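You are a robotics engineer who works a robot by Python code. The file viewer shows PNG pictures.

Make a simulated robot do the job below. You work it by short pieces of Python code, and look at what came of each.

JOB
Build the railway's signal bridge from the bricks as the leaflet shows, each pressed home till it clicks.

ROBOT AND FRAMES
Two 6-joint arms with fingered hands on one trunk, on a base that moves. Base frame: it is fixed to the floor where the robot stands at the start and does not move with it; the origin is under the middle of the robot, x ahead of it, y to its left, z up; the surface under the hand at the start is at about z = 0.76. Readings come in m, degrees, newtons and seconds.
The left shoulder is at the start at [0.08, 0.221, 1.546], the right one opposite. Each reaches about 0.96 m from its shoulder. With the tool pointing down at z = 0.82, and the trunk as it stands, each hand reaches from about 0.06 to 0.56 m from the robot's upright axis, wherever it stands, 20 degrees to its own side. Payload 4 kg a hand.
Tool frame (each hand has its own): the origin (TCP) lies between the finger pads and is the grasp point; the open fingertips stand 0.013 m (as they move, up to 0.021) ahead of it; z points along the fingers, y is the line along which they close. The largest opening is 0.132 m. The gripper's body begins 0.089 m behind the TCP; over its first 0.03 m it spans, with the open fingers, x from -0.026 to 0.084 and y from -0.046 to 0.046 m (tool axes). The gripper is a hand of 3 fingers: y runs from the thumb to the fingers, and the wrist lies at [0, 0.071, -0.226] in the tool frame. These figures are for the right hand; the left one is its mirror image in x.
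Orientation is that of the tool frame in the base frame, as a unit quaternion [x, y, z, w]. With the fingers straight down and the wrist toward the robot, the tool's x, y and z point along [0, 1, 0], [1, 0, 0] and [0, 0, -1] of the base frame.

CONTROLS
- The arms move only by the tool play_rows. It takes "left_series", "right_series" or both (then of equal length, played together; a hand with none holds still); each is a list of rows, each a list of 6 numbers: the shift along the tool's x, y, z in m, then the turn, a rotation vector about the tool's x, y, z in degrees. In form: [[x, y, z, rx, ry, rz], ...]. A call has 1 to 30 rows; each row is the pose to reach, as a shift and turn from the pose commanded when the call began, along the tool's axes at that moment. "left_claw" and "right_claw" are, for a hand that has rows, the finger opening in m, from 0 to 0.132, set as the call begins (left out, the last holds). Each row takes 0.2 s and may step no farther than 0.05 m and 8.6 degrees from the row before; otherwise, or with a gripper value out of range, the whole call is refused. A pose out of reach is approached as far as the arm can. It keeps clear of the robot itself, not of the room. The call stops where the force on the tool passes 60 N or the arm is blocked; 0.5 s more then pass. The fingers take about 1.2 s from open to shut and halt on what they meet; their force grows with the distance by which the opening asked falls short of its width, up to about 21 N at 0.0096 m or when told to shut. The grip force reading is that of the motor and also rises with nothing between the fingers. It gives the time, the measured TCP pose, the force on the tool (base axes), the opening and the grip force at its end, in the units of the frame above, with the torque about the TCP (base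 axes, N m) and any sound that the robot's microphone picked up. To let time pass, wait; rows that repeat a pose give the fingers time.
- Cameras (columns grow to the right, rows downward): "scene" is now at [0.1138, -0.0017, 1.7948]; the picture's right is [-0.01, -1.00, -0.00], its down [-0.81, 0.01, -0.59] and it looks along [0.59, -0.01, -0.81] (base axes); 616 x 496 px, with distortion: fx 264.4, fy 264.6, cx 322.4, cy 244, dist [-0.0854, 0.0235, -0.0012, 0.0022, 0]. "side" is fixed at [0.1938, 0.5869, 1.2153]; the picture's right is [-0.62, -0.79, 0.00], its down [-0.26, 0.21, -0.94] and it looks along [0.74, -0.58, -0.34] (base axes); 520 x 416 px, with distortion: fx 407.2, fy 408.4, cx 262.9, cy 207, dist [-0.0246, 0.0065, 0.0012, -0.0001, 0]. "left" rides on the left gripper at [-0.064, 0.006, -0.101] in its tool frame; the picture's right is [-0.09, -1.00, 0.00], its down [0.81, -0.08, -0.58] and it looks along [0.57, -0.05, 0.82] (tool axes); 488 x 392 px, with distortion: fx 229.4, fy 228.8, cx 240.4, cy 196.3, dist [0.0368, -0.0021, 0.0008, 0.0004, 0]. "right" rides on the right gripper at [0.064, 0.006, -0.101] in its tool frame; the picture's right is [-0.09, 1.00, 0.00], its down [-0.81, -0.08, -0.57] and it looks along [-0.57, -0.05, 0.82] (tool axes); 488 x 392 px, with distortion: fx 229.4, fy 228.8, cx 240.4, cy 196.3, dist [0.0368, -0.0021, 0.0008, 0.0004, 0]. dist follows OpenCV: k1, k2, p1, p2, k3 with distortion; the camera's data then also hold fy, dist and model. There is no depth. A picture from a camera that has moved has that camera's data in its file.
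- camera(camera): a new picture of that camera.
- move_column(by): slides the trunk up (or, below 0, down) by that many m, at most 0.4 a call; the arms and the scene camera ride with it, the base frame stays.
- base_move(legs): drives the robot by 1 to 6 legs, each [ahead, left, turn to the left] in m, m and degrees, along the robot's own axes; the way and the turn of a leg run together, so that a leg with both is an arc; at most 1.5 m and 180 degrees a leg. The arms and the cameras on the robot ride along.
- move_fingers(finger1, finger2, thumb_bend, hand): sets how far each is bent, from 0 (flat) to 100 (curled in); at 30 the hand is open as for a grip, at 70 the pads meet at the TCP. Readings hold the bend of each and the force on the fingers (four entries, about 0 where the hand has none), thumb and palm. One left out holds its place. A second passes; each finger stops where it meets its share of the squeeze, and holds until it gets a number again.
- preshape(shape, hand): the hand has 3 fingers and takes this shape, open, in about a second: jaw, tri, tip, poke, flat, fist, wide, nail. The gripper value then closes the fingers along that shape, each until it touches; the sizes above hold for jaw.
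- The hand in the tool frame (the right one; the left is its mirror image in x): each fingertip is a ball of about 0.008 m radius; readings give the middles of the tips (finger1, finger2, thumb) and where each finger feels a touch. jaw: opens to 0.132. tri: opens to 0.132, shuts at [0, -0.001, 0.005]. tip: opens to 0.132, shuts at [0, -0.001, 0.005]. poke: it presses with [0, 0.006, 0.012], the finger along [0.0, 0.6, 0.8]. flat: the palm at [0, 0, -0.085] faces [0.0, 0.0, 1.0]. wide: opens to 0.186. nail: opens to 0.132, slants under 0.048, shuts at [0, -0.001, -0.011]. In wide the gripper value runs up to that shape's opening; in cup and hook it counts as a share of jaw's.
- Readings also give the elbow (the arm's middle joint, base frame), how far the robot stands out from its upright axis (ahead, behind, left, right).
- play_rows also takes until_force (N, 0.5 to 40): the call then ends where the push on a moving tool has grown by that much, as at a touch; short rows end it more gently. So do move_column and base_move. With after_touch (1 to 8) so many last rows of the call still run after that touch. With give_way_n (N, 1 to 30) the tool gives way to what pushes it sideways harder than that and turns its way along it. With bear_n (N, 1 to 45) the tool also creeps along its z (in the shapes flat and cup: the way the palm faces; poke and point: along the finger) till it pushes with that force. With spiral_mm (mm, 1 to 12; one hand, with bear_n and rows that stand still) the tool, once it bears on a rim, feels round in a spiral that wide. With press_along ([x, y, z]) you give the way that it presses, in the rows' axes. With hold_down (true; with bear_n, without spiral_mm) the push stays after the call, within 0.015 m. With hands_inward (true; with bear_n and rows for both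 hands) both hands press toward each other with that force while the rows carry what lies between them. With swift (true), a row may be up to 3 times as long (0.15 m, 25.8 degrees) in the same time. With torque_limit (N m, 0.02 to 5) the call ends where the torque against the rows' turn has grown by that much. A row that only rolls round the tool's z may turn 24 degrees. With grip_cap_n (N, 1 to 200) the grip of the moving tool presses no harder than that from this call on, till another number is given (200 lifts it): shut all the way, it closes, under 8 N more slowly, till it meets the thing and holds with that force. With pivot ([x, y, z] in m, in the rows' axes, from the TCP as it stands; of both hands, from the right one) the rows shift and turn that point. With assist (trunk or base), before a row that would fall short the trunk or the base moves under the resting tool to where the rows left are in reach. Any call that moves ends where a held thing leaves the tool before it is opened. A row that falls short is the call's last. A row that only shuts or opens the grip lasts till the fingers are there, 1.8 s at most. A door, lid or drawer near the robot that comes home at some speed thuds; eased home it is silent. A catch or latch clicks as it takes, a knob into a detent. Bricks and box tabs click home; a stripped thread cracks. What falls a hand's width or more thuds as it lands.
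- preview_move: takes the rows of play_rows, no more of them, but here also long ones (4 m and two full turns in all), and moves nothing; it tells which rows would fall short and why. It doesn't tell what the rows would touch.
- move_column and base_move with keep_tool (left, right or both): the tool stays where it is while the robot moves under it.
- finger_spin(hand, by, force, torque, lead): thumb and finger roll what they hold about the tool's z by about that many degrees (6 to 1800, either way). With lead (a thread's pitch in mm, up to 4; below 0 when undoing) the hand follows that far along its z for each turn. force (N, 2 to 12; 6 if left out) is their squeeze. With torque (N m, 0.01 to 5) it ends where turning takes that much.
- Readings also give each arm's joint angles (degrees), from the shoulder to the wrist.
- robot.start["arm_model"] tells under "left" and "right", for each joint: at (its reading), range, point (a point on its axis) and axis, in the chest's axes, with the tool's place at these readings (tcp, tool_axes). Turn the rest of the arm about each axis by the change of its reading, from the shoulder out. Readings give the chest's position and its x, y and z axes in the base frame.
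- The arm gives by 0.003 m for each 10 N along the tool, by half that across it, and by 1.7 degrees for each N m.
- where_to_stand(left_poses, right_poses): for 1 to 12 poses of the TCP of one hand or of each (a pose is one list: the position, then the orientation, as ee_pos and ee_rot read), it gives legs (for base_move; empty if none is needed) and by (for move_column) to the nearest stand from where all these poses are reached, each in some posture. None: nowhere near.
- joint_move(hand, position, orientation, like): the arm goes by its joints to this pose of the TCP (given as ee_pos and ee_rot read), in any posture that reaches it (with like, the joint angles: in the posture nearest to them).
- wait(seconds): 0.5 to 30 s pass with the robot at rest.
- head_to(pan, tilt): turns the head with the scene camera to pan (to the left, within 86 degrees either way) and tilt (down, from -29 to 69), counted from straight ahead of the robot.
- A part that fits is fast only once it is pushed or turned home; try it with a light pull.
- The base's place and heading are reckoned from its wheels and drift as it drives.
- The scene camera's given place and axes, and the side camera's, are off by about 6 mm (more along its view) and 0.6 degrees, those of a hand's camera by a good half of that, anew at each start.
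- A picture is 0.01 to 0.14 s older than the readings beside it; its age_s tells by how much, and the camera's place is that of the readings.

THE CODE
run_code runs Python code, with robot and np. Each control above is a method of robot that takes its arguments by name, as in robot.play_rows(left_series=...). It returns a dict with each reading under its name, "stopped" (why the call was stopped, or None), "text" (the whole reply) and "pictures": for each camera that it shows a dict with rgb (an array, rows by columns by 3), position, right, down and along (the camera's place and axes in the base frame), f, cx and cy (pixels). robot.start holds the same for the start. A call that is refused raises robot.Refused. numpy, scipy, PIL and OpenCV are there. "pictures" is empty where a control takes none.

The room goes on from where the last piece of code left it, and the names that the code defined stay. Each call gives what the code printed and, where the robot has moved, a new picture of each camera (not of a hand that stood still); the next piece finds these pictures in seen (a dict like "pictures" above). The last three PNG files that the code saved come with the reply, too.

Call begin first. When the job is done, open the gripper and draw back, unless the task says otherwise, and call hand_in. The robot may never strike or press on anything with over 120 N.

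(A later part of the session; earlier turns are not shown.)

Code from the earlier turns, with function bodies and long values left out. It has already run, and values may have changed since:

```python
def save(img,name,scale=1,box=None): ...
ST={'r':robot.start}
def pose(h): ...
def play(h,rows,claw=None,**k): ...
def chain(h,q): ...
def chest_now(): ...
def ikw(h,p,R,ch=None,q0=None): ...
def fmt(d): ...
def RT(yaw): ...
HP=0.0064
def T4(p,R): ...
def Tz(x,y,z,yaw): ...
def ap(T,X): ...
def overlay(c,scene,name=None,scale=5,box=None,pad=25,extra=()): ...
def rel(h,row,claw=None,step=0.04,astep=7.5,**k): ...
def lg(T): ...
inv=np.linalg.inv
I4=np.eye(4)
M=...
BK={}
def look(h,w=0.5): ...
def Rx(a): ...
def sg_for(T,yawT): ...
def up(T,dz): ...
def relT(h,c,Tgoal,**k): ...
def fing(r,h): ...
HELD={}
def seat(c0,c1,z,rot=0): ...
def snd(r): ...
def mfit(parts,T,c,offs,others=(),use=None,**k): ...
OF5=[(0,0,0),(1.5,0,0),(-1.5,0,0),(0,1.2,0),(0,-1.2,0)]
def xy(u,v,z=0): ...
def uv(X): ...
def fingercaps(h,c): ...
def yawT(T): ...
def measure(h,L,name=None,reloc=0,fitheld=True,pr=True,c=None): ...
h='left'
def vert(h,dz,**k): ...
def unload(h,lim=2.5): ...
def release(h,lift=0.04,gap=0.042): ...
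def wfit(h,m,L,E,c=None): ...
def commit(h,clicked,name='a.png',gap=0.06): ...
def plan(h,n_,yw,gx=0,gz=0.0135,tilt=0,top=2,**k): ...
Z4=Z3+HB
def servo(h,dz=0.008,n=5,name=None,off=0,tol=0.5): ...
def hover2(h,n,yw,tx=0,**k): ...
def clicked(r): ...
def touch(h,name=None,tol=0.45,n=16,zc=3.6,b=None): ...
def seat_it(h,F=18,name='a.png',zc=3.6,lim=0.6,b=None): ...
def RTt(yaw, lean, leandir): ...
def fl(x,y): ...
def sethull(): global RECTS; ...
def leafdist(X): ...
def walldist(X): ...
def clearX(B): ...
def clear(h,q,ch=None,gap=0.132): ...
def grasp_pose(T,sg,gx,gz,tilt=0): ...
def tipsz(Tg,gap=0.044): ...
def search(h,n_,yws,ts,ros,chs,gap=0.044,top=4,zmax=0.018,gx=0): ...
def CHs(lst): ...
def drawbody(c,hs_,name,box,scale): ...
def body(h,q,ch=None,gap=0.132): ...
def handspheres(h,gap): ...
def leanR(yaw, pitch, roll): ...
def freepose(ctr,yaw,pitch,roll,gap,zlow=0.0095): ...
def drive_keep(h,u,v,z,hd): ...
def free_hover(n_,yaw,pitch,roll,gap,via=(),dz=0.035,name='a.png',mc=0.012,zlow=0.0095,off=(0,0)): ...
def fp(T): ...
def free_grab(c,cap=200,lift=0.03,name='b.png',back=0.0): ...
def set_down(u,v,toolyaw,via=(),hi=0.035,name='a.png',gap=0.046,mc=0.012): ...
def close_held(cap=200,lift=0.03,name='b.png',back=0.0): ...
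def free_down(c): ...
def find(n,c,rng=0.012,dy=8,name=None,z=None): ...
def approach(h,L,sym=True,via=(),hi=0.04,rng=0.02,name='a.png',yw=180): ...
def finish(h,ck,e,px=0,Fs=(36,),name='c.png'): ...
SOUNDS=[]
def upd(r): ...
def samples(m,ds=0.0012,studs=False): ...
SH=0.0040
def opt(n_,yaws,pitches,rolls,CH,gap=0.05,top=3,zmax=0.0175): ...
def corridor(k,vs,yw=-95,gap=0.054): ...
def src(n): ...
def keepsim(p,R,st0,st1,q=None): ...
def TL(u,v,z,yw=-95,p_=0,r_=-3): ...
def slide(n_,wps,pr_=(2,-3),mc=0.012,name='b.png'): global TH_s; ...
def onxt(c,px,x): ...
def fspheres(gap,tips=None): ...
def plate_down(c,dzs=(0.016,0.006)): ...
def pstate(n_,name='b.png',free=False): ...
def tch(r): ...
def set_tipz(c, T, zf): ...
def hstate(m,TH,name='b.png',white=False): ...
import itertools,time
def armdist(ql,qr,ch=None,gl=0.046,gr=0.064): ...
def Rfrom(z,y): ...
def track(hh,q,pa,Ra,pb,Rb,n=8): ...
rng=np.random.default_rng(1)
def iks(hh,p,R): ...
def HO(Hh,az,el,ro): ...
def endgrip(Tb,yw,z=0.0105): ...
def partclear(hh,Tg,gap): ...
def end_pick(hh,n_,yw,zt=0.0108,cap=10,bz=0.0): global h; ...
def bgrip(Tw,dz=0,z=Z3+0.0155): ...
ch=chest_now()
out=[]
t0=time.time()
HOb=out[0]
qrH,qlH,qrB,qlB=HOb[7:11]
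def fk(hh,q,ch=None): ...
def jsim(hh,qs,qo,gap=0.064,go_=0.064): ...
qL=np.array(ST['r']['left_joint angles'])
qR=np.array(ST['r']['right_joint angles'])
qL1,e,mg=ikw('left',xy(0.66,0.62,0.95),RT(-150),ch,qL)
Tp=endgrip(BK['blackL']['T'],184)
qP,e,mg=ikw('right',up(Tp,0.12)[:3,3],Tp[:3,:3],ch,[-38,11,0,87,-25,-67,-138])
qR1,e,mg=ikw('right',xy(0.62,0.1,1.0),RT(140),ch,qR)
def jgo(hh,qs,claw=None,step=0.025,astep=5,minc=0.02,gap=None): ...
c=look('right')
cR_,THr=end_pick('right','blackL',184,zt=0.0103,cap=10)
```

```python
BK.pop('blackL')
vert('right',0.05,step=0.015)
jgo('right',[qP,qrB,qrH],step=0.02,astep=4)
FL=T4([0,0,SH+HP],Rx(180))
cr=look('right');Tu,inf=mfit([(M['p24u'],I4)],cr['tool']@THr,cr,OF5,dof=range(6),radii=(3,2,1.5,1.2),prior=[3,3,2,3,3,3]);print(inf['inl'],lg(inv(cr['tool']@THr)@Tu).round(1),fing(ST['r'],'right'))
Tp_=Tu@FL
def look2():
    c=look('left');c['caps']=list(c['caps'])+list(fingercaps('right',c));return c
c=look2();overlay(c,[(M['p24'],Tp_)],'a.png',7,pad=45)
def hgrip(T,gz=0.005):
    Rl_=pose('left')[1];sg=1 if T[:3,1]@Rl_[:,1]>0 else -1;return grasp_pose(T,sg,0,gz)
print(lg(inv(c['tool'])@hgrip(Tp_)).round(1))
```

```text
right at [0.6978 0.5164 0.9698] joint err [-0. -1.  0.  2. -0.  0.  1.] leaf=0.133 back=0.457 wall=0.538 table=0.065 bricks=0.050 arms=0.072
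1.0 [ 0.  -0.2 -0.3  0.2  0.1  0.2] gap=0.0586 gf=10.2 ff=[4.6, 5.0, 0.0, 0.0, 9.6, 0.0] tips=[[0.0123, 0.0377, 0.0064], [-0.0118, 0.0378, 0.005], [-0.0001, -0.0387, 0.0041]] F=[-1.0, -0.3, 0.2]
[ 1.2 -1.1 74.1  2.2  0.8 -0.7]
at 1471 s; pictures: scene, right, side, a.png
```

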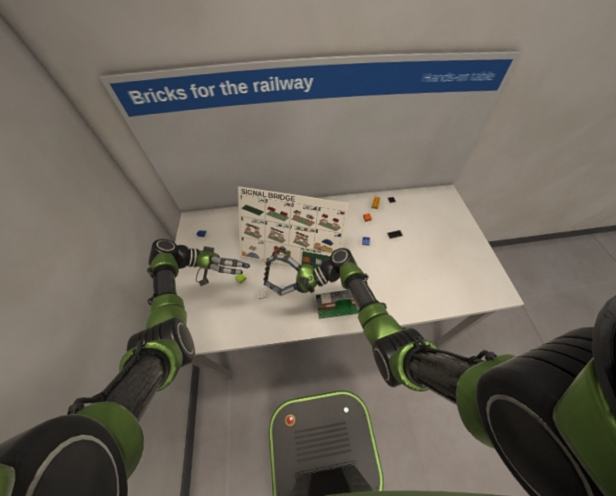

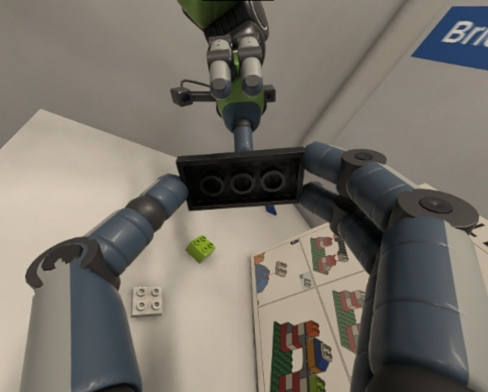

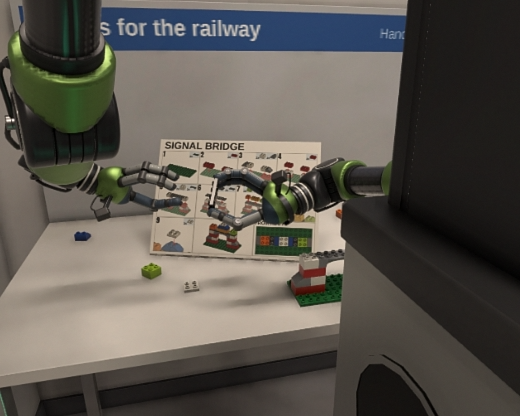

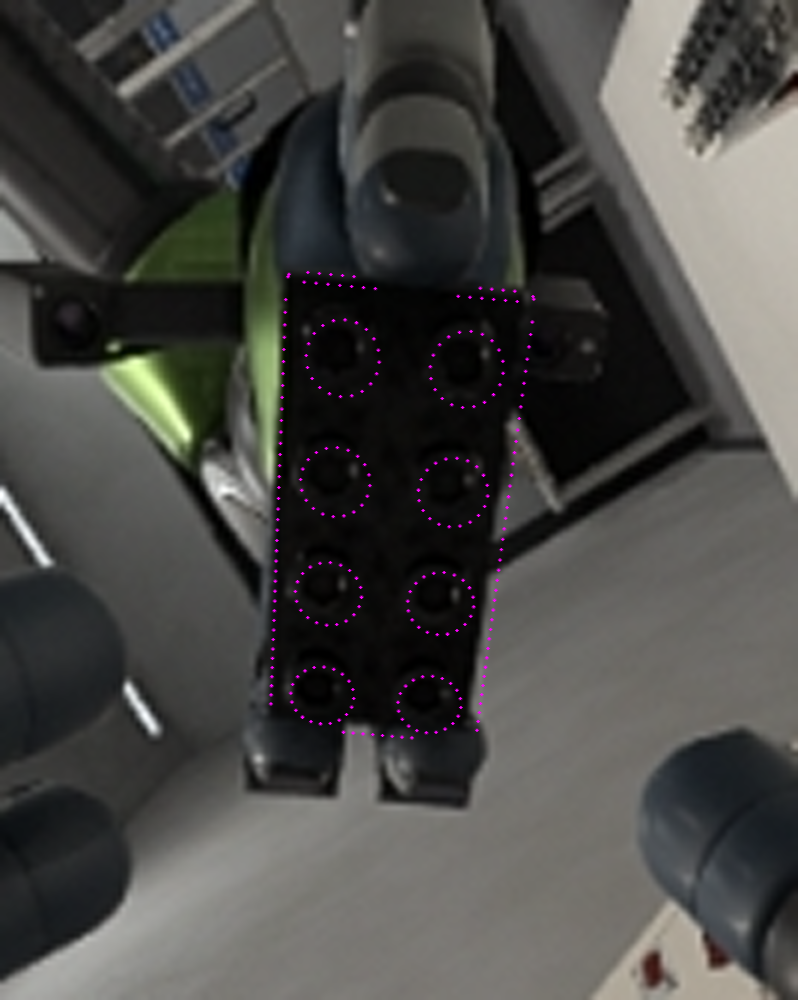

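```python
h='left';m=M['p24'];Tq=Tp_.copy()
for dz in(0.035,0.012,0.0):
    r=relT(h,c,hgrip(Tq@Tz(0,0,dz,0)),step=0.005,astep=1);c=look2();F=ST['r']['left_mean force']
    if snd(r) or np.abs(F).max()>2:print(snd(r),F);raise RuntimeError('contact')
    cr=look('right',0);Tp_=cr['tool']@inv(cr['tool'])@Tu@FL
    Tq,inf=mfit([(m,I4)],Tq,c,OF5,dof=range(6),radii=(3,2,1.5,1.2),prior=[2,2,2,0.7,0.7,0.7]);print(dz,'vs right',lg(inv(Tp_)@Tq).round(1),inf['inl'],inf['n'],'to go',lg(inv(c['tool'])@hgrip(Tq)).round(1))
overlay(c,[(m,Tq)],'a.png',7,pad=45);save(cr['rgb'],'b.png',4,box=(130,70,380,260))
```

```text
0.035 vs right [-0.4 -0.3 -3.2 -0.   0.  -0.1] 0.87 128 to go [-1.3  0.6 38.1  0.3 -0.2 -0.1]
0.012 vs right [-1.1 -0.9 -2.6 -0.  -0.  -0.2] 0.89 132 to go [ 0.3  0.6 12.2 -0.2  0.1  0. ]
0.0 vs right [-0.5 -1.1 -2.8 -0.1 -0.  -0.2] 0.86 130 to go [ 0.1 -0.2 -0.5 -0.3  0.1  0.1]
at 1478 s; pictures: scene, left, side, a.png, b.png
```

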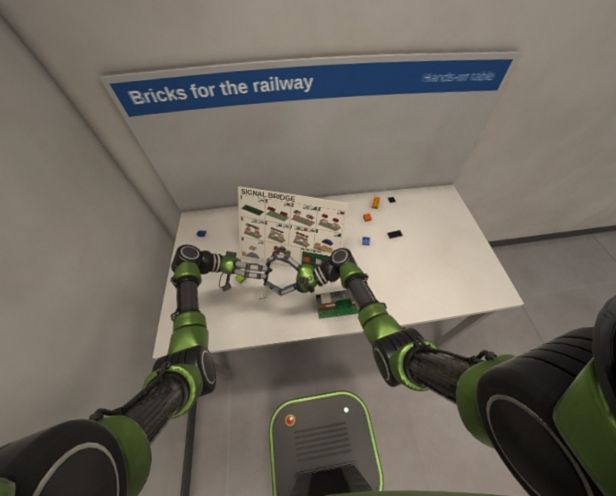

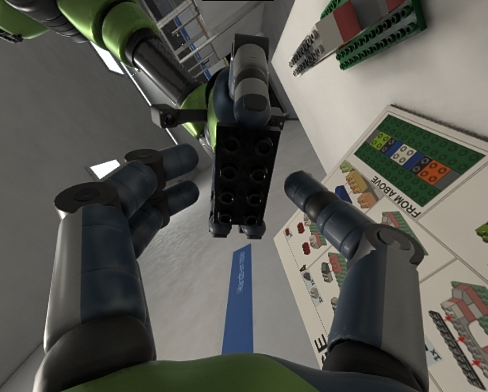

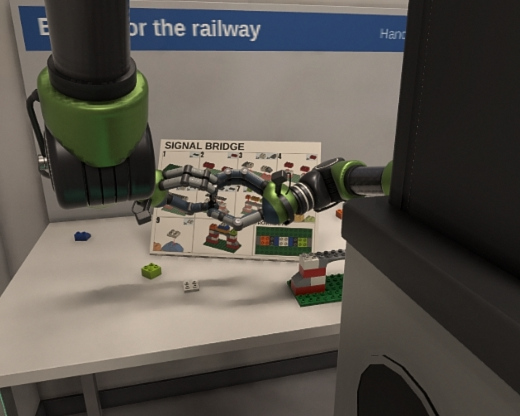

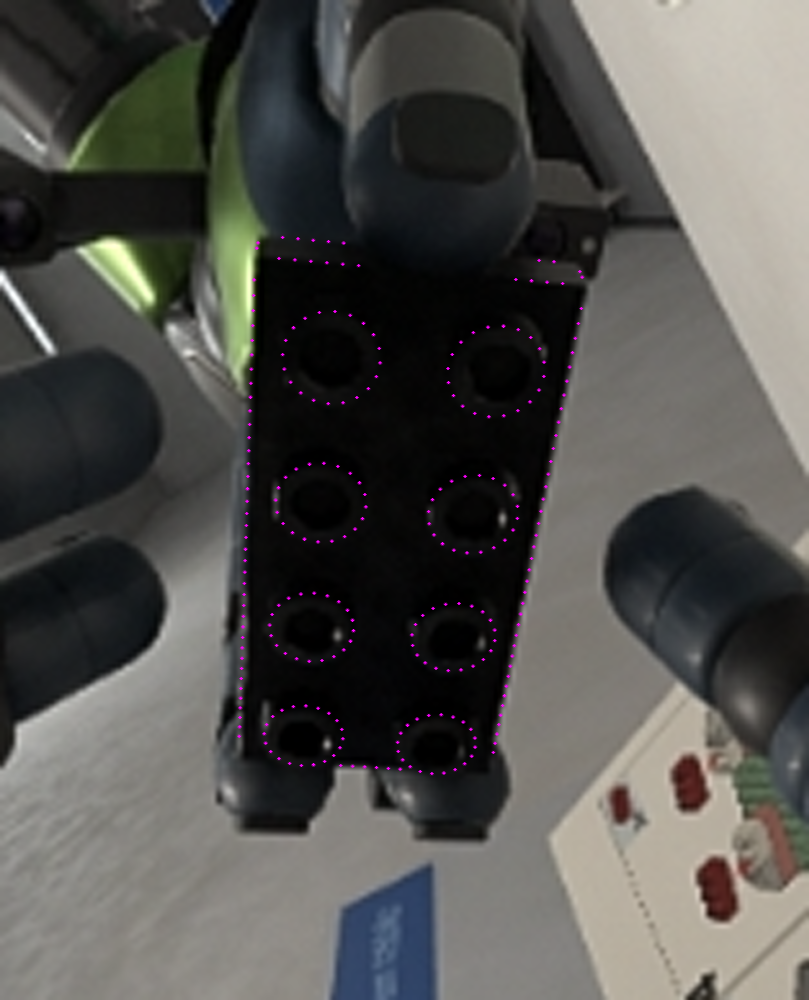

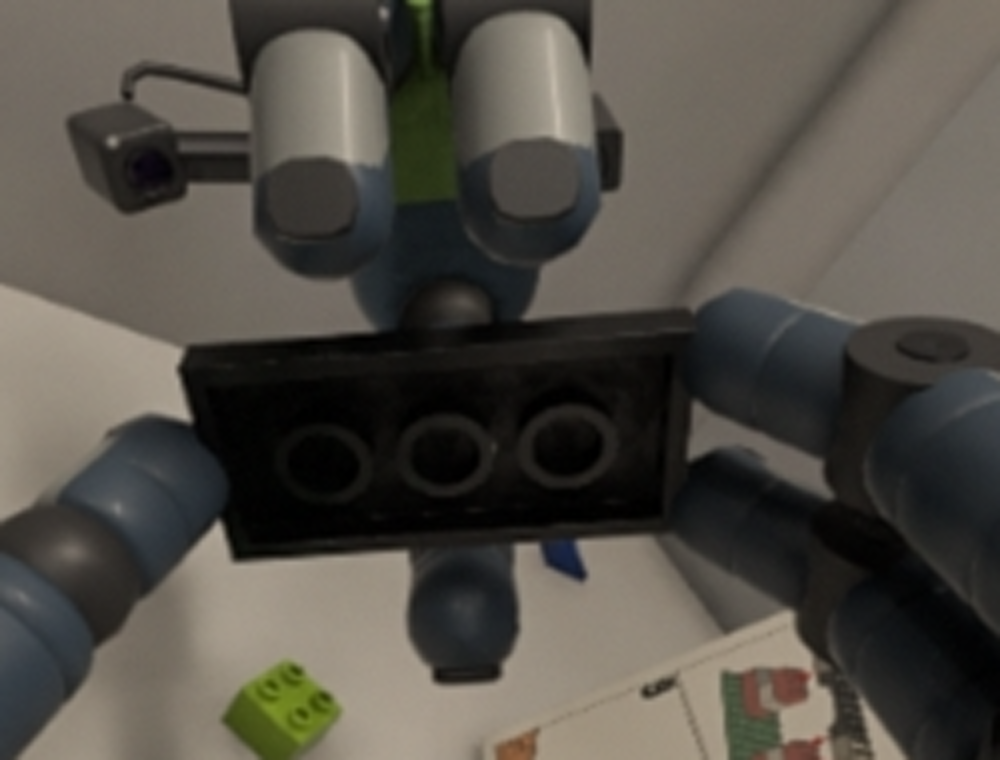

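```python
r=play('left',[[0]*6]*8,0.0,grip_cap_n=10);print(fing(r,'left'),tch(r),snd(r));print(fing(r,'right'))
r=upd(robot.wait(seconds=0.8));print(tch(r),r['left_mean force'],r['right_mean force'])
c=look2();Tq,inf=mfit([(m,I4)],Tq,c,OF5,dof=range(6),radii=(3,2,1.5,1.2),prior=[2,2,2,1,1,1]);print(inf['inl'],(ap(inv(Tq)@c['tool'],np.array(r['left_fingertips']))*1e3).round(1).tolist())
overlay(c,[(m,Tq)],'a.png',7,pad=45);TH=inv(c['tool'])@Tq
```

```text
gap=0.0279 gf=10.1 ff=[4.0, 5.0, 0.0, 0.0, 9.6, 0.1] tips=[[-0.0119, 0.0218, 0.005], [0.0117, 0.0224, 0.0057], [0.0, -0.0222, 0.0037]] F=[0.0, -0.7, -0.1] [(-4, 5.7), (-4, 6.2), (0, 6.3)] []
gap=0.0587 gf=10.4 ff=[4.6, 5.4, 0.1, 0.0, 10.1, 0.1] tips=[[0.0127, 0.0383, 0.0051], [-0.0124, 0.0371, 0.0056], [0.0, -0.0393, 0.0042]] F=[-0.6, 1.0, 1.0]
[(-1, 5.1), (-4, 7.0), (7, 6.2)] [0.15, -0.36, 0.03] [0.43, 0.61, 0.37]
0.87 [[-11.7, -22.0, 3.5], [11.9, -22.6, 2.9], [0.1, 22.0, 5.1]]
at 1482 s; pictures: scene, left, side, a.png
```

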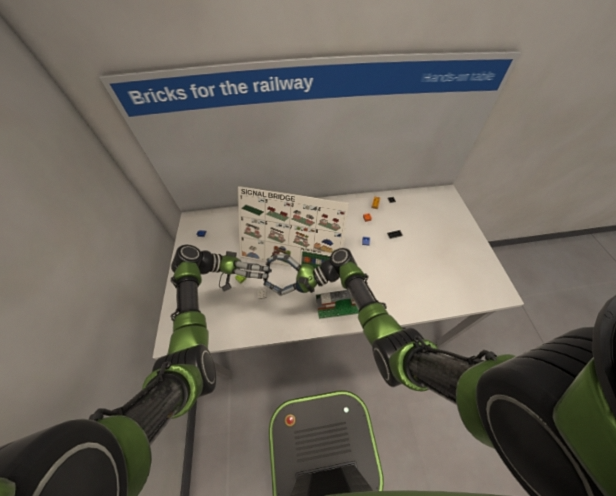

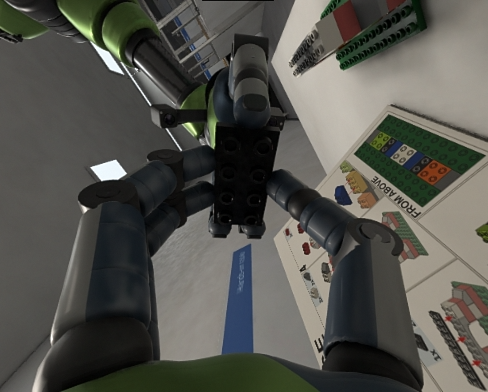

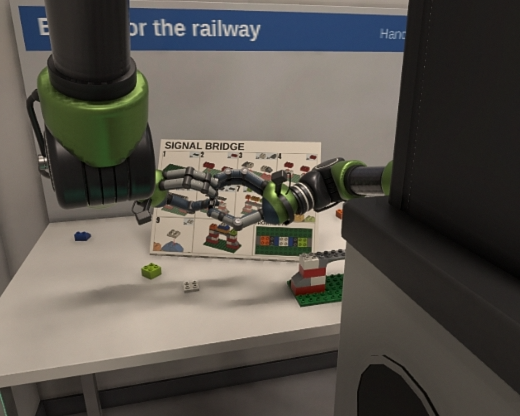

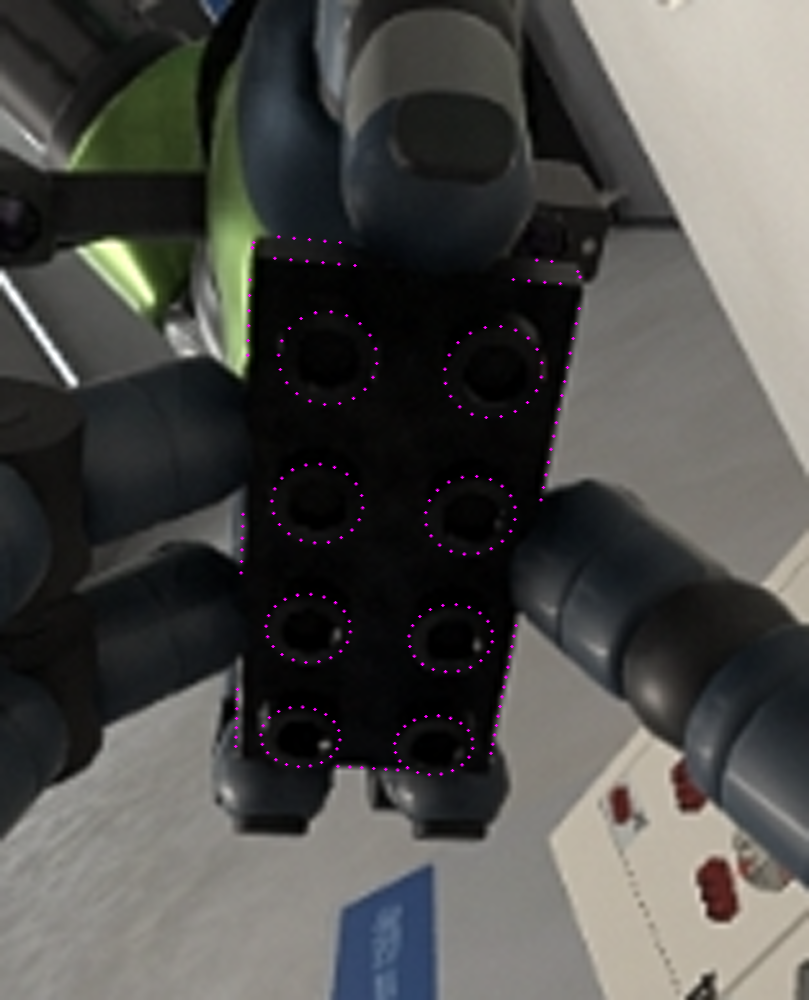

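```python
r=play('left',[[0]*6]*4,0.042);assert max(upd(robot.wait(seconds=0.5))['left_finger forces'])<0.6
c=look2();Tq,inf=mfit([(m,I4)],Tq,c,OF5,dof=range(6),radii=(3,2,1.5,1.2),prior=[2,2,2,1,1,1])
r=relT('left',c,grasp_pose(Tq,1 if Tq[:3,1]@pose('left')[1][:,1]>0 else -1,0,0.0072),step=0.002)
r=play('left',[[0]*6]*8,0.0,grip_cap_n=10);r=upd(robot.wait(seconds=0.8));print(fing(r,'left'),tch(r))
c=look2();Tq,inf=mfit([(m,I4)],Tq,c,OF5,dof=range(6),radii=(3,2,1.5,1.2),prior=[2,2,2,1,1,1]);tz=(ap(inv(Tq)@c['tool'],np.array(r['left_fingertips']))*1e3);print(inf['inl'],tz.round(1).tolist());TH=inv(c['tool'])@Tq
t_=tch(ST['r']);assert all(t is not None and abs(t[0])<20 for t in t_) and tz[:,2].max()<8.6 and ST['r']['left_finger_gap']>0.026
r=play('right',[[0]*6]*5,0.082,grip_cap_n=200);r=upd(robot.wait(seconds=0.5));print(fing(r,'right'),fing(r,'left'));assert max(r['right_finger forces'])<0.6
r=rel('right',[0,0,-0.06,0,0,0],step=0.01);print(snd(r))
c,TH=hstate(m,TH);print(fing(ST['r'],'left'),tch(ST['r']))
```

```text
gap=0.0282 gf=10.9 ff=[4.7, 4.7, 0.0, 0.0, 9.1, 0.0] tips=[[-0.0116, 0.0215, 0.0049], [0.0119, 0.0217, 0.0054], [0.0001, -0.0221, 0.0027]] F=[-0.5, 0.8, 0.6] [(-2, 6.1), (-12, 5.7), (18, 6.1)]
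0.86 [[-12.3, -21.5, 6.6], [11.2, -21.7, 6.1], [-0.7, 22.1, 9.1]]
Traceback (most recent call last):
  File "code171", line 6, in <module>
    t_=tch(ST['r']);assert all(t is not None and abs(t[0])<20 for t in t_) and tz[:,2].max()<8.6 and ST['r']['left_finger_gap']>0.026
                           ^^^^^^^^^^^^^^^^^^^^^^^^^^^^^^^^^^^^^^^^^^^^^^^^^^^^^^^^^^^^^^^^^^^^^^^^^^^^^^^^^^^^^^^^^^^^^^^^^^^^^^^^^^
AssertionError
at 1489 s; pictures: scene, side
```

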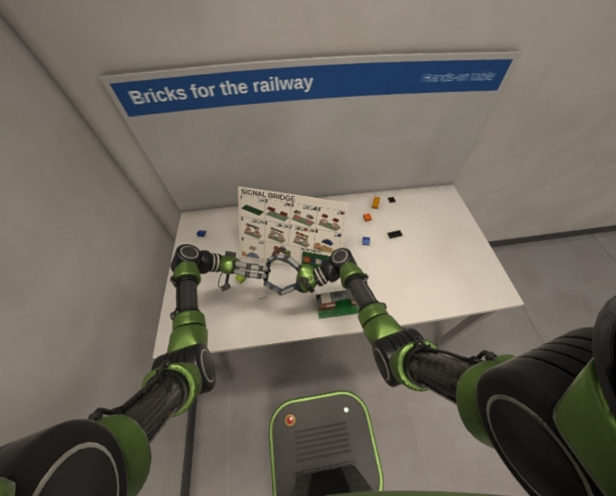

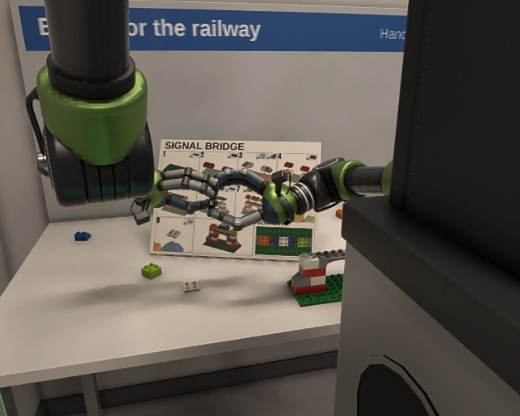

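```python
r=play('left',[[0]*6]*4,0.042);assert max(upd(robot.wait(seconds=0.5))['left_finger forces'])<0.6
r=rel('left',[0,0,0.0012,-2.6,0,0],step=0.001,astep=1)
r=play('left',[[0]*6]*8,0.0,grip_cap_n=10);r=upd(robot.wait(seconds=0.8));print(fing(r,'left'),tch(r))
c=look2();Tq,inf=mfit([(m,I4)],Tq,c,OF5,dof=range(6),radii=(3,2,1.5,1.2),prior=[2,2,2,1,1,1]);tz=(ap(inv(Tq)@c['tool'],np.array(r['left_fingertips']))*1e3);print(inf['inl'],tz.round(1).tolist());TH=inv(c['tool'])@Tq
t_=tch(ST['r']);print(t_);assert all(t is not None and abs(t[0])<20 for t in t_) and tz[:,2].max()<8.2 and ST['r']['left_finger_gap']>0.026
r=play('right',[[0]*6]*5,0.082,grip_cap_n=200);r=upd(robot.wait(seconds=0.5));print(fing(r,'right'),fing(r,'left'));assert max(r['right_finger forces'])<0.6
r=rel('right',[0,0,-0.06,0,0,0],step=0.01);print(snd(r))
c,TH=hstate(m,TH);print(fing(ST['r'],'left'),tch(ST['r']))
```

```text
gap=0.0286 gf=9.4 ff=[4.2, 4.9, 0.0, 0.0, 9.1, 0.0] tips=[[-0.0118, 0.0229, 0.0053], [0.0119, 0.021, 0.0053], [-0.0005, -0.0223, 0.004]] F=[-0.7, -0.6, 0.3] [(-4, 7.8), (2, 5.0), (2, 6.3)]
0.9 [[-11.4, -23.4, 6.0], [12.3, -21.4, 5.9], [-0.2, 21.9, 5.3]]
[(-4, 6.9), (1, 5.2), (-2, 6.1)]
gap=0.0811 gf=0.1 ff=[0.0, 0.0, 0.1, 0.0, 0.0, 0.1] tips=[[0.0117, 0.0484, 0.0046], [-0.0115, 0.0481, 0.0045], [0.0004, -0.05, 0.0038]] F=[0.0, 0.6, 0.2] gap=0.0286 gf=10.2 ff=[4.3, 4.9, 0.1, 0.0, 9.3, 0.0] tips=[[-0.0118, 0.0229, 0.0053], [0.0119, 0.021, 0.0053], [-0.0005, -0.0223, 0.004]] F=[-0.6, -0.1, -0.1]
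[]
1500.8 [ 0.0004 -0.0002  0.0101] uvz=[0.6975 0.5178 0.9703] tilt=[-82.59 -35.28] yawT=-20.40 0.98 gap 0.0286 ff [4.2, 9.4] [[-23.3, 5.9], [-21.5, 5.6], [21.9, 5.2]]
gap=0.0286 gf=10.0 ff=[4.2, 5.0, 0.0, 0.0, 9.4, 0.0] tips=[[-0.0118, 0.0229, 0.0053], [0.0119, 0.021, 0.0053], [-0.0005, -0.0223, 0.004]] F=[0.2, 0.2, -0.5] [(0, 6.6), (7, 5.0), (0, 6.6)]
at 1501 s; pictures: scene, right, left, side, b.png
```

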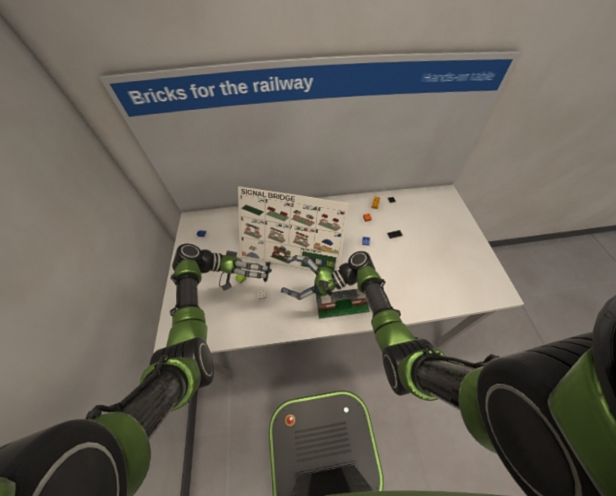

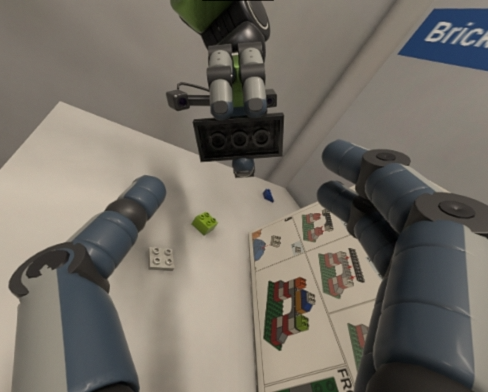

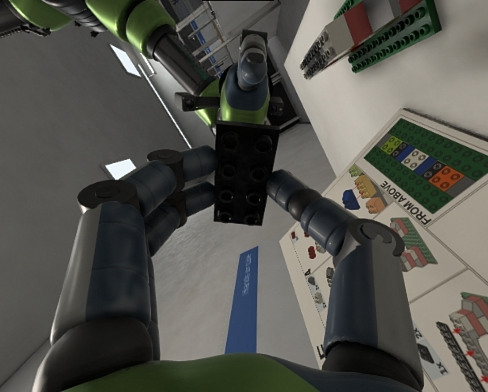

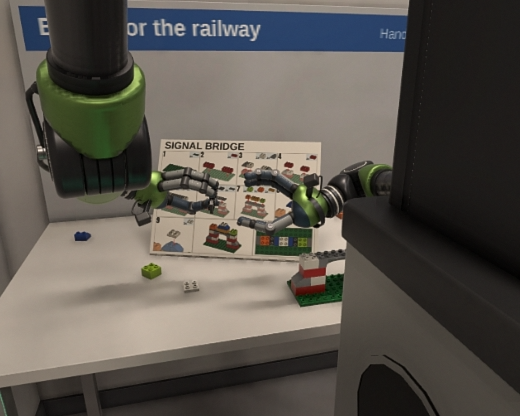

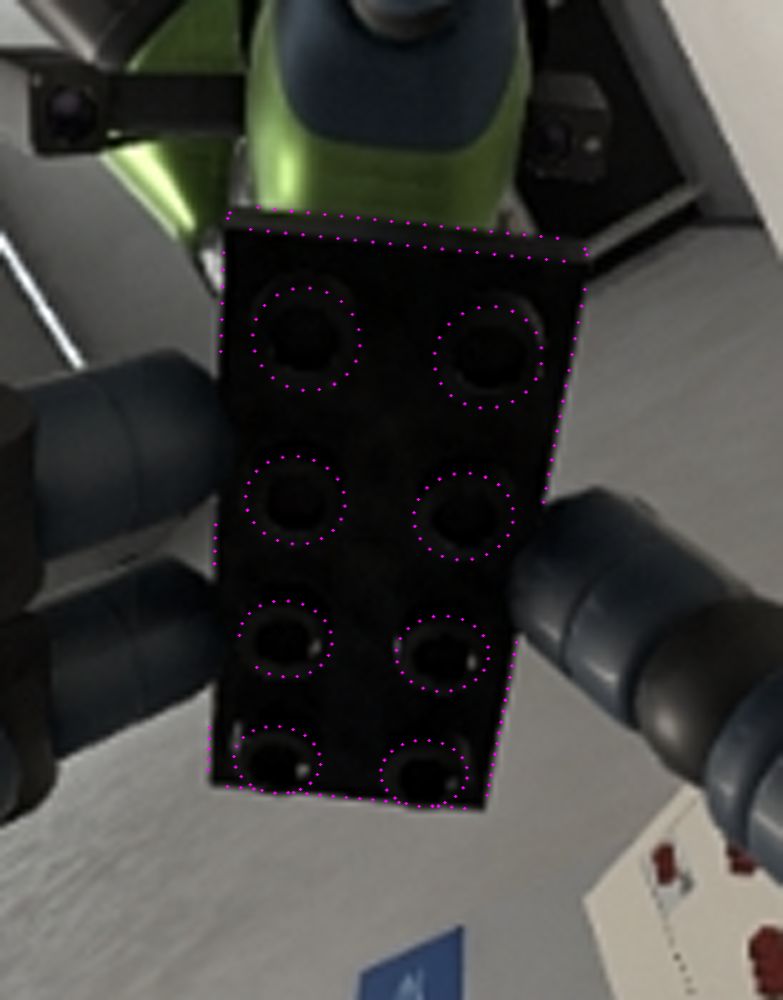

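```python
HELD['left']=dict(n='blackL',m=M['p24'],TH=TH,k='p24')
r=rel('left',[0,0,-0.05,0,0,0],step=0.01)
qRn=np.array(ST['r']['right_joint angles']);qmid=qRn.copy();qmid[0]+=25;qmid[3]+=25
print(fmt(jsim('right',[qRn,qmid,qR1,qR],np.array(ST['r']['left_joint angles']),0.08,0.03)))
jgo('right',[qmid,qR1,qR],0.07)
jgo('left',[qL1],step=0.02,astep=4)
c,TH=hstate(m,TH);HELD[h]['TH']=TH
L=approach(h,seat(1,4,Z4),via=[T4(xy(0.64,0.46,0.92),RT(-175))],name='a.png',hi=0.035)
```

```text
leaf=0.134 back=0.398 wall=0.602 table=0.153 bricks=0.065 arms=0.102
right at [ 0.4172 -0.1523  1.0564] joint err [ 1.  0.  0.  0.  1.  0. -1.] leaf=0.137 back=0.400 wall=0.604 table=0.153 bricks=0.065 arms=0.100
left at [0.6618 0.6215 0.9491] joint err [ 0. -1.  0.  1.  0.  0.  0.] leaf=0.177 back=0.420 wall=0.244 table=0.110 bricks=0.102 arms=0.298
1520.4 [ 0.0005 -0.0001  0.01  ] uvz=[0.6626 0.6219 0.9392] tilt=[ 2.62 -0.21] yawT=-59.47 1.0 gap 0.0288 ff [4.6, 9.5] [[-22.0, 5.7], [-22.3, 6.1], [21.5, 5.9]]
err [ 0.29  0.47 35.94 -0.04 -0.18 -0.29] inl 0.82 840 0.88 zpl 0.7602 F [0.06, 0.27, 0.1]
map shift [ 0.2 -0.4  0.   0.   0.  -0.1]
at 1524 s; pictures: scene, right, left, side, b.png, a.png
```

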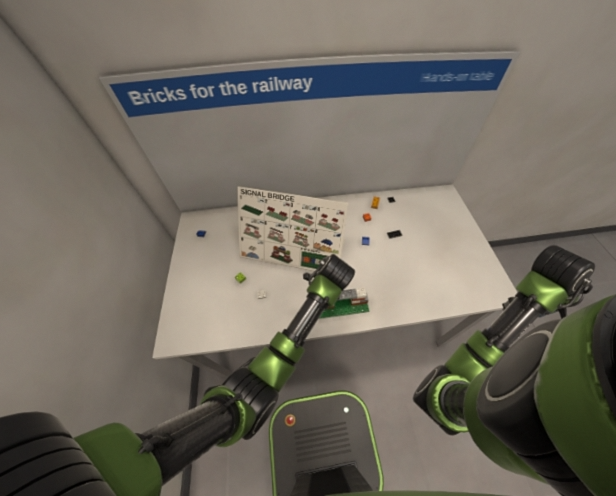

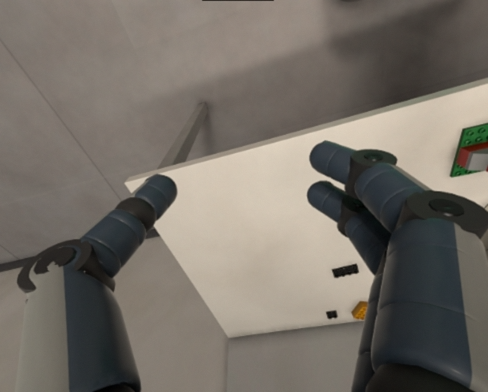

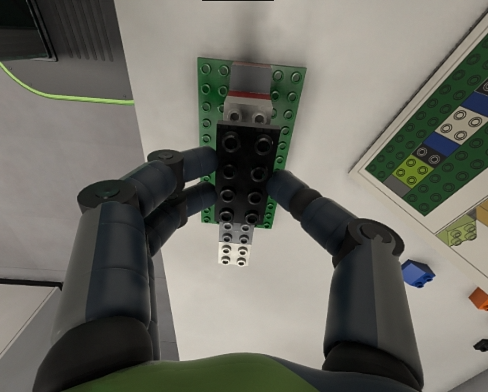

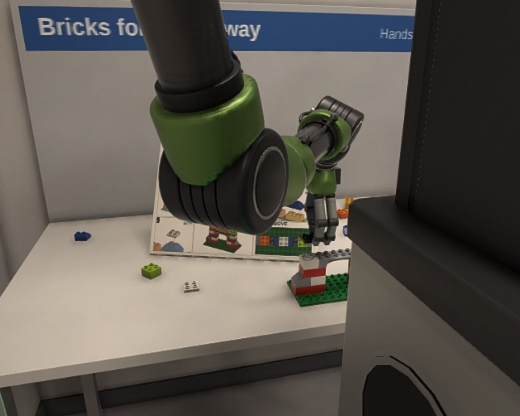

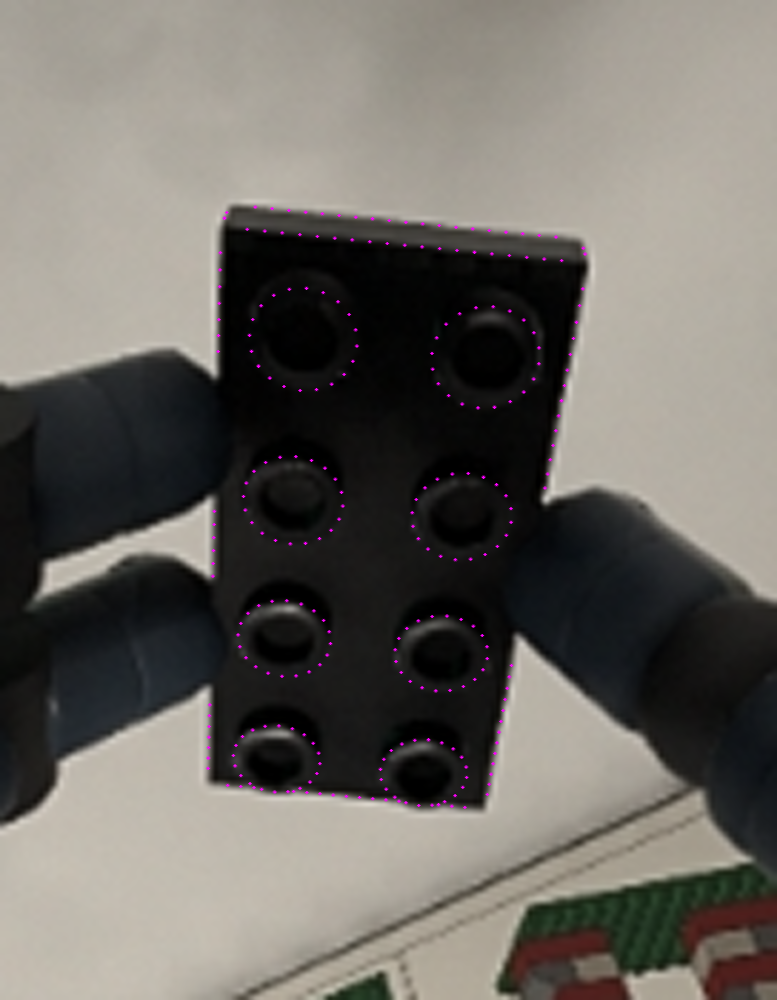

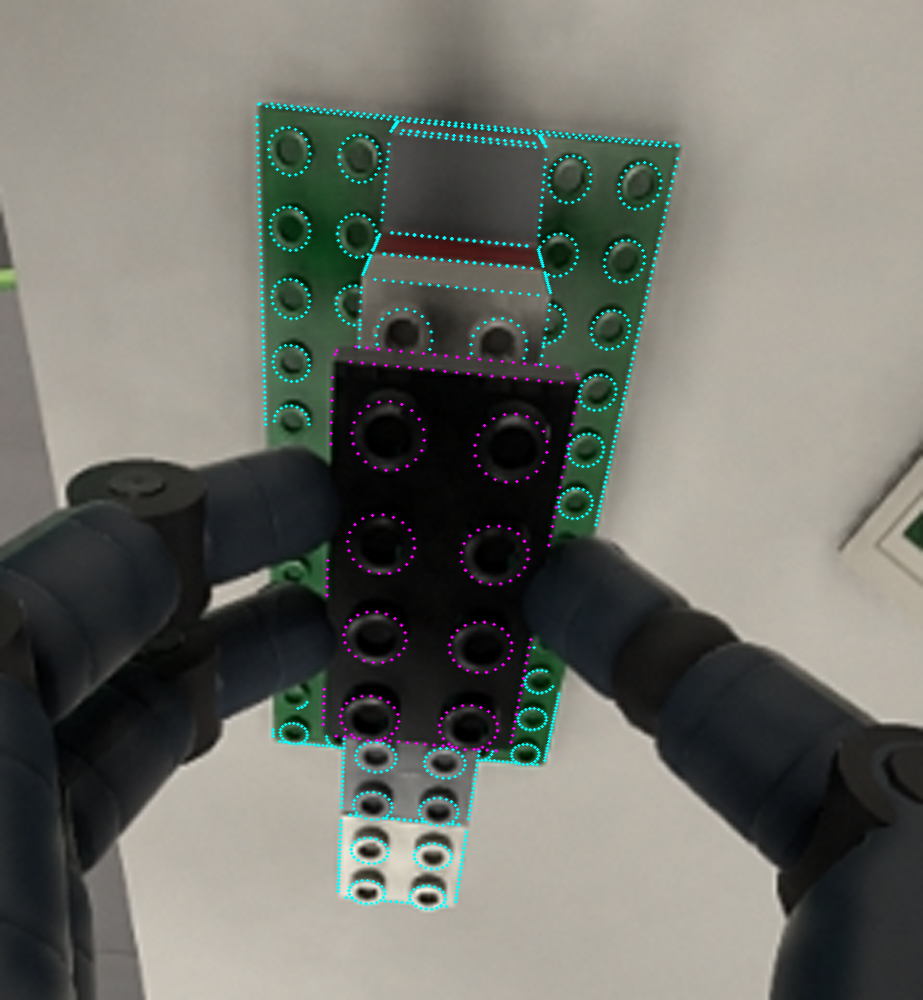

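```python
def release(h,lift=0.04,gap=0.042):
    Fz=unload(h);r=play(h,[[0]*6]*4,gap,grip_cap_n=200);r=upd(robot.wait(seconds=0.5));print('released at',Fz,snd(r),r[h+'_mean force'],r[h+'_finger_gap'],r[h+'_finger forces'])
    if max(r[h+'_finger forces'])>0.7:raise RuntimeError('a finger still touches')
    r=vert(h,0.004);r=upd(robot.wait(seconds=0.5))
    if max(r[h+'_finger forces'])>0.7 or r[h+'_mean force'][2]<-1.0:raise RuntimeError('something hangs on')
    r=vert(h,lift-0.004)
    if snd(r):print(snd(r))
servo(h,0.007,tol=0.6)
c,Tw,Th,e=measure(h,L,fitheld=2)
ck,e=seat_it(h,F=7,b=-0.5);print(ck,fing(ST['r'],h))
```

```text
err [-0.04  0.39 36.   -0.07 -0.16 -0.27] inl 0.82 841 0.9 zpl 0.7602 F [-0.06, 0.44, 0.23]
err [-1.01 -0.23  6.69 -0.18 -0.08  0.23] inl 0.83 947 0.97 zpl 0.7610 F [-0.02, -0.16, -0.05]
err [ 0.08 -0.12  7.42  0.08  0.08 -0.13] inl 0.87 945 0.96 zpl 0.7608 F [-0.14, -0.06, 0.05]
err [-0.02 -0.19  7.68 -0.57  0.17 -0.13] inl 0.86 945 0.94 zpl 0.7608 F [0.08, -0.12, -0.04]
(-0.45 -1.15 6.8|-0.5) (0.46 -0.06 6.1|-0.7) (-0.07 -0.04 4.6|0.1) (-0.22 -0.04 3.8|-0.3) (0.45 0.02 4.0|-0.6) (0.23 -0.26 3.2|-0.5) (0.35 -0.25 2.9|0.5) (0.34 -0.21 2.6|0.7) (0.44 -0.18 2.1|2.8)
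touch [ 0.44 -0.18  2.13 -0.65 -0.19  0.07] F 2.8
corrected [-0.2  -0.21]
push 7 [] [-1.28, 0.91, 6.34] 0.0285
err [ 0.26 -0.21  2.64 -0.38 -0.27  0.04] inl 0.85 966 0.94 zpl 0.7602 F [-1.06, 1.43, 6.45]
False gap=0.0285 gf=9.9 ff=[4.7, 6.1, 0.0, 0.0, 9.0, 0.1] tips=[[-0.0122, 0.0214, 0.004], [0.0127, 0.0219, 0.0051], [-0.0001, -0.0219, 0.0042]] F=[-1.7, 1.4, 7.6]
at 1545 s; pictures: scene, left, side, a.png
```

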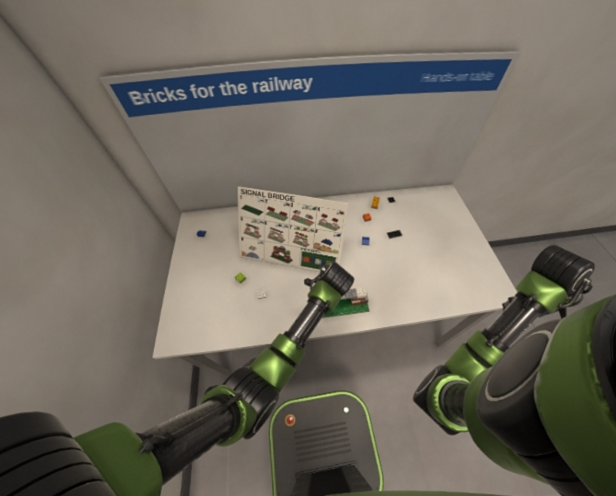

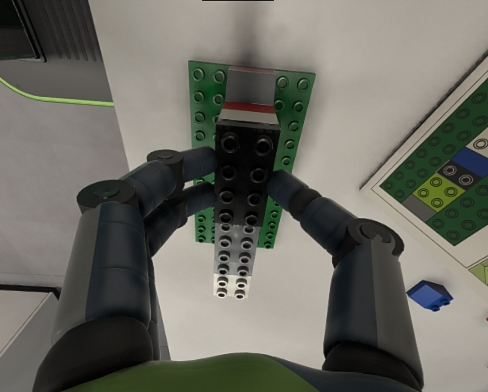

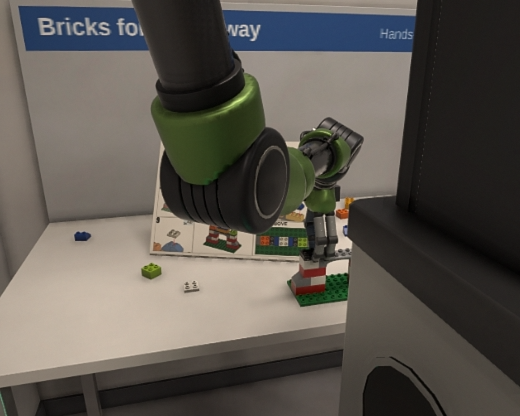

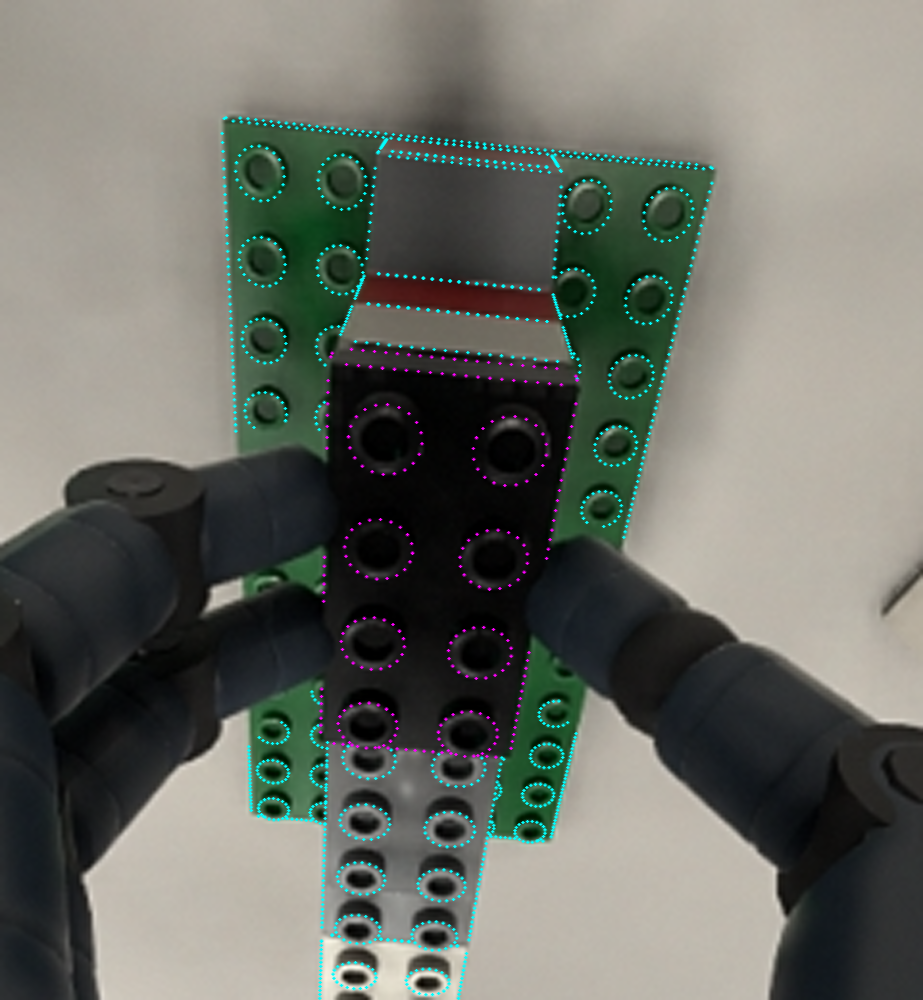

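```python
def safelift(h,lift):
    r=vert(h,0.005,step=0.0025);r=upd(robot.wait(seconds=0.5))
    if r[h+'_mean force'][2]<-1.0:raise RuntimeError('something hangs on')
    r=vert(h,lift-0.005)
    if snd(r):print(snd(r))
def press_top(h,m,L,E,px=0,Fs=(36,),hz=0.0035,top=None):
    if ST['r'][h+'_finger_gap']>0.005:r=play(h,[[0]*6]*4,0.0)
    def goal(Tw,dz):
        T=Tw@L;return grasp_pose(T,sg_for(T,yawT(T4(*pose(h)))),px,(top if top is not None else m['h']+SH)+0.006+hz+dz)
    for dz in (0.008,0.002):
        c,Tw=wfit(h,m,L,E);r=relT(h,c,goal(Tw,dz),step=0.008)
    c,Tw=wfit(h,m,L,E);print('press offset',lg(inv(c['tool'])@goal(Tw,0)).round(1),ST['r'][h+'_mean force'])
    n0=len(SOUNDS)
    for F in Fs:
        r=play(h,[[0]*6]*14,bear_n=F);print('press',F,snd(r),r[h+'_mean force'],r[h+'_ee_pos'][2])
        if any('click' in s[1] for s in SOUNDS[n0:]):break
    unload(h);safelift(h,0.035)
    return any('click' in s[1] for s in SOUNDS[n0:])
ck=finish(h,ck,e,Fs=(36,42));print(ck)
```

```text
released at 0.51 [] [-0.03, 0.11, 0.01] 0.0422 [0.0, 0.1, 0.0, 0.1, 0.0, 0.0]
seat err [ 0.41 -0.17  2.14 -0.24 -0.49  0.12] inl 0.83 0.85 171
press offset [-0.2  1.2  1.6 -0.   0.2 -0. ] [-0.16, -0.14, 0.07]
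   >> 1563.2 heard: click
press 36 ['heard: click'] [0.29, 5.76, 28.45] 0.8629
seat err [ 0.16 -0.18 -0.69 -0.22 -0.23  0.13] inl 0.84 0.91 149
placed blackL 12 plate from start 2.4 mm
True
at 1575 s; pictures: scene, left, side, c.png
```

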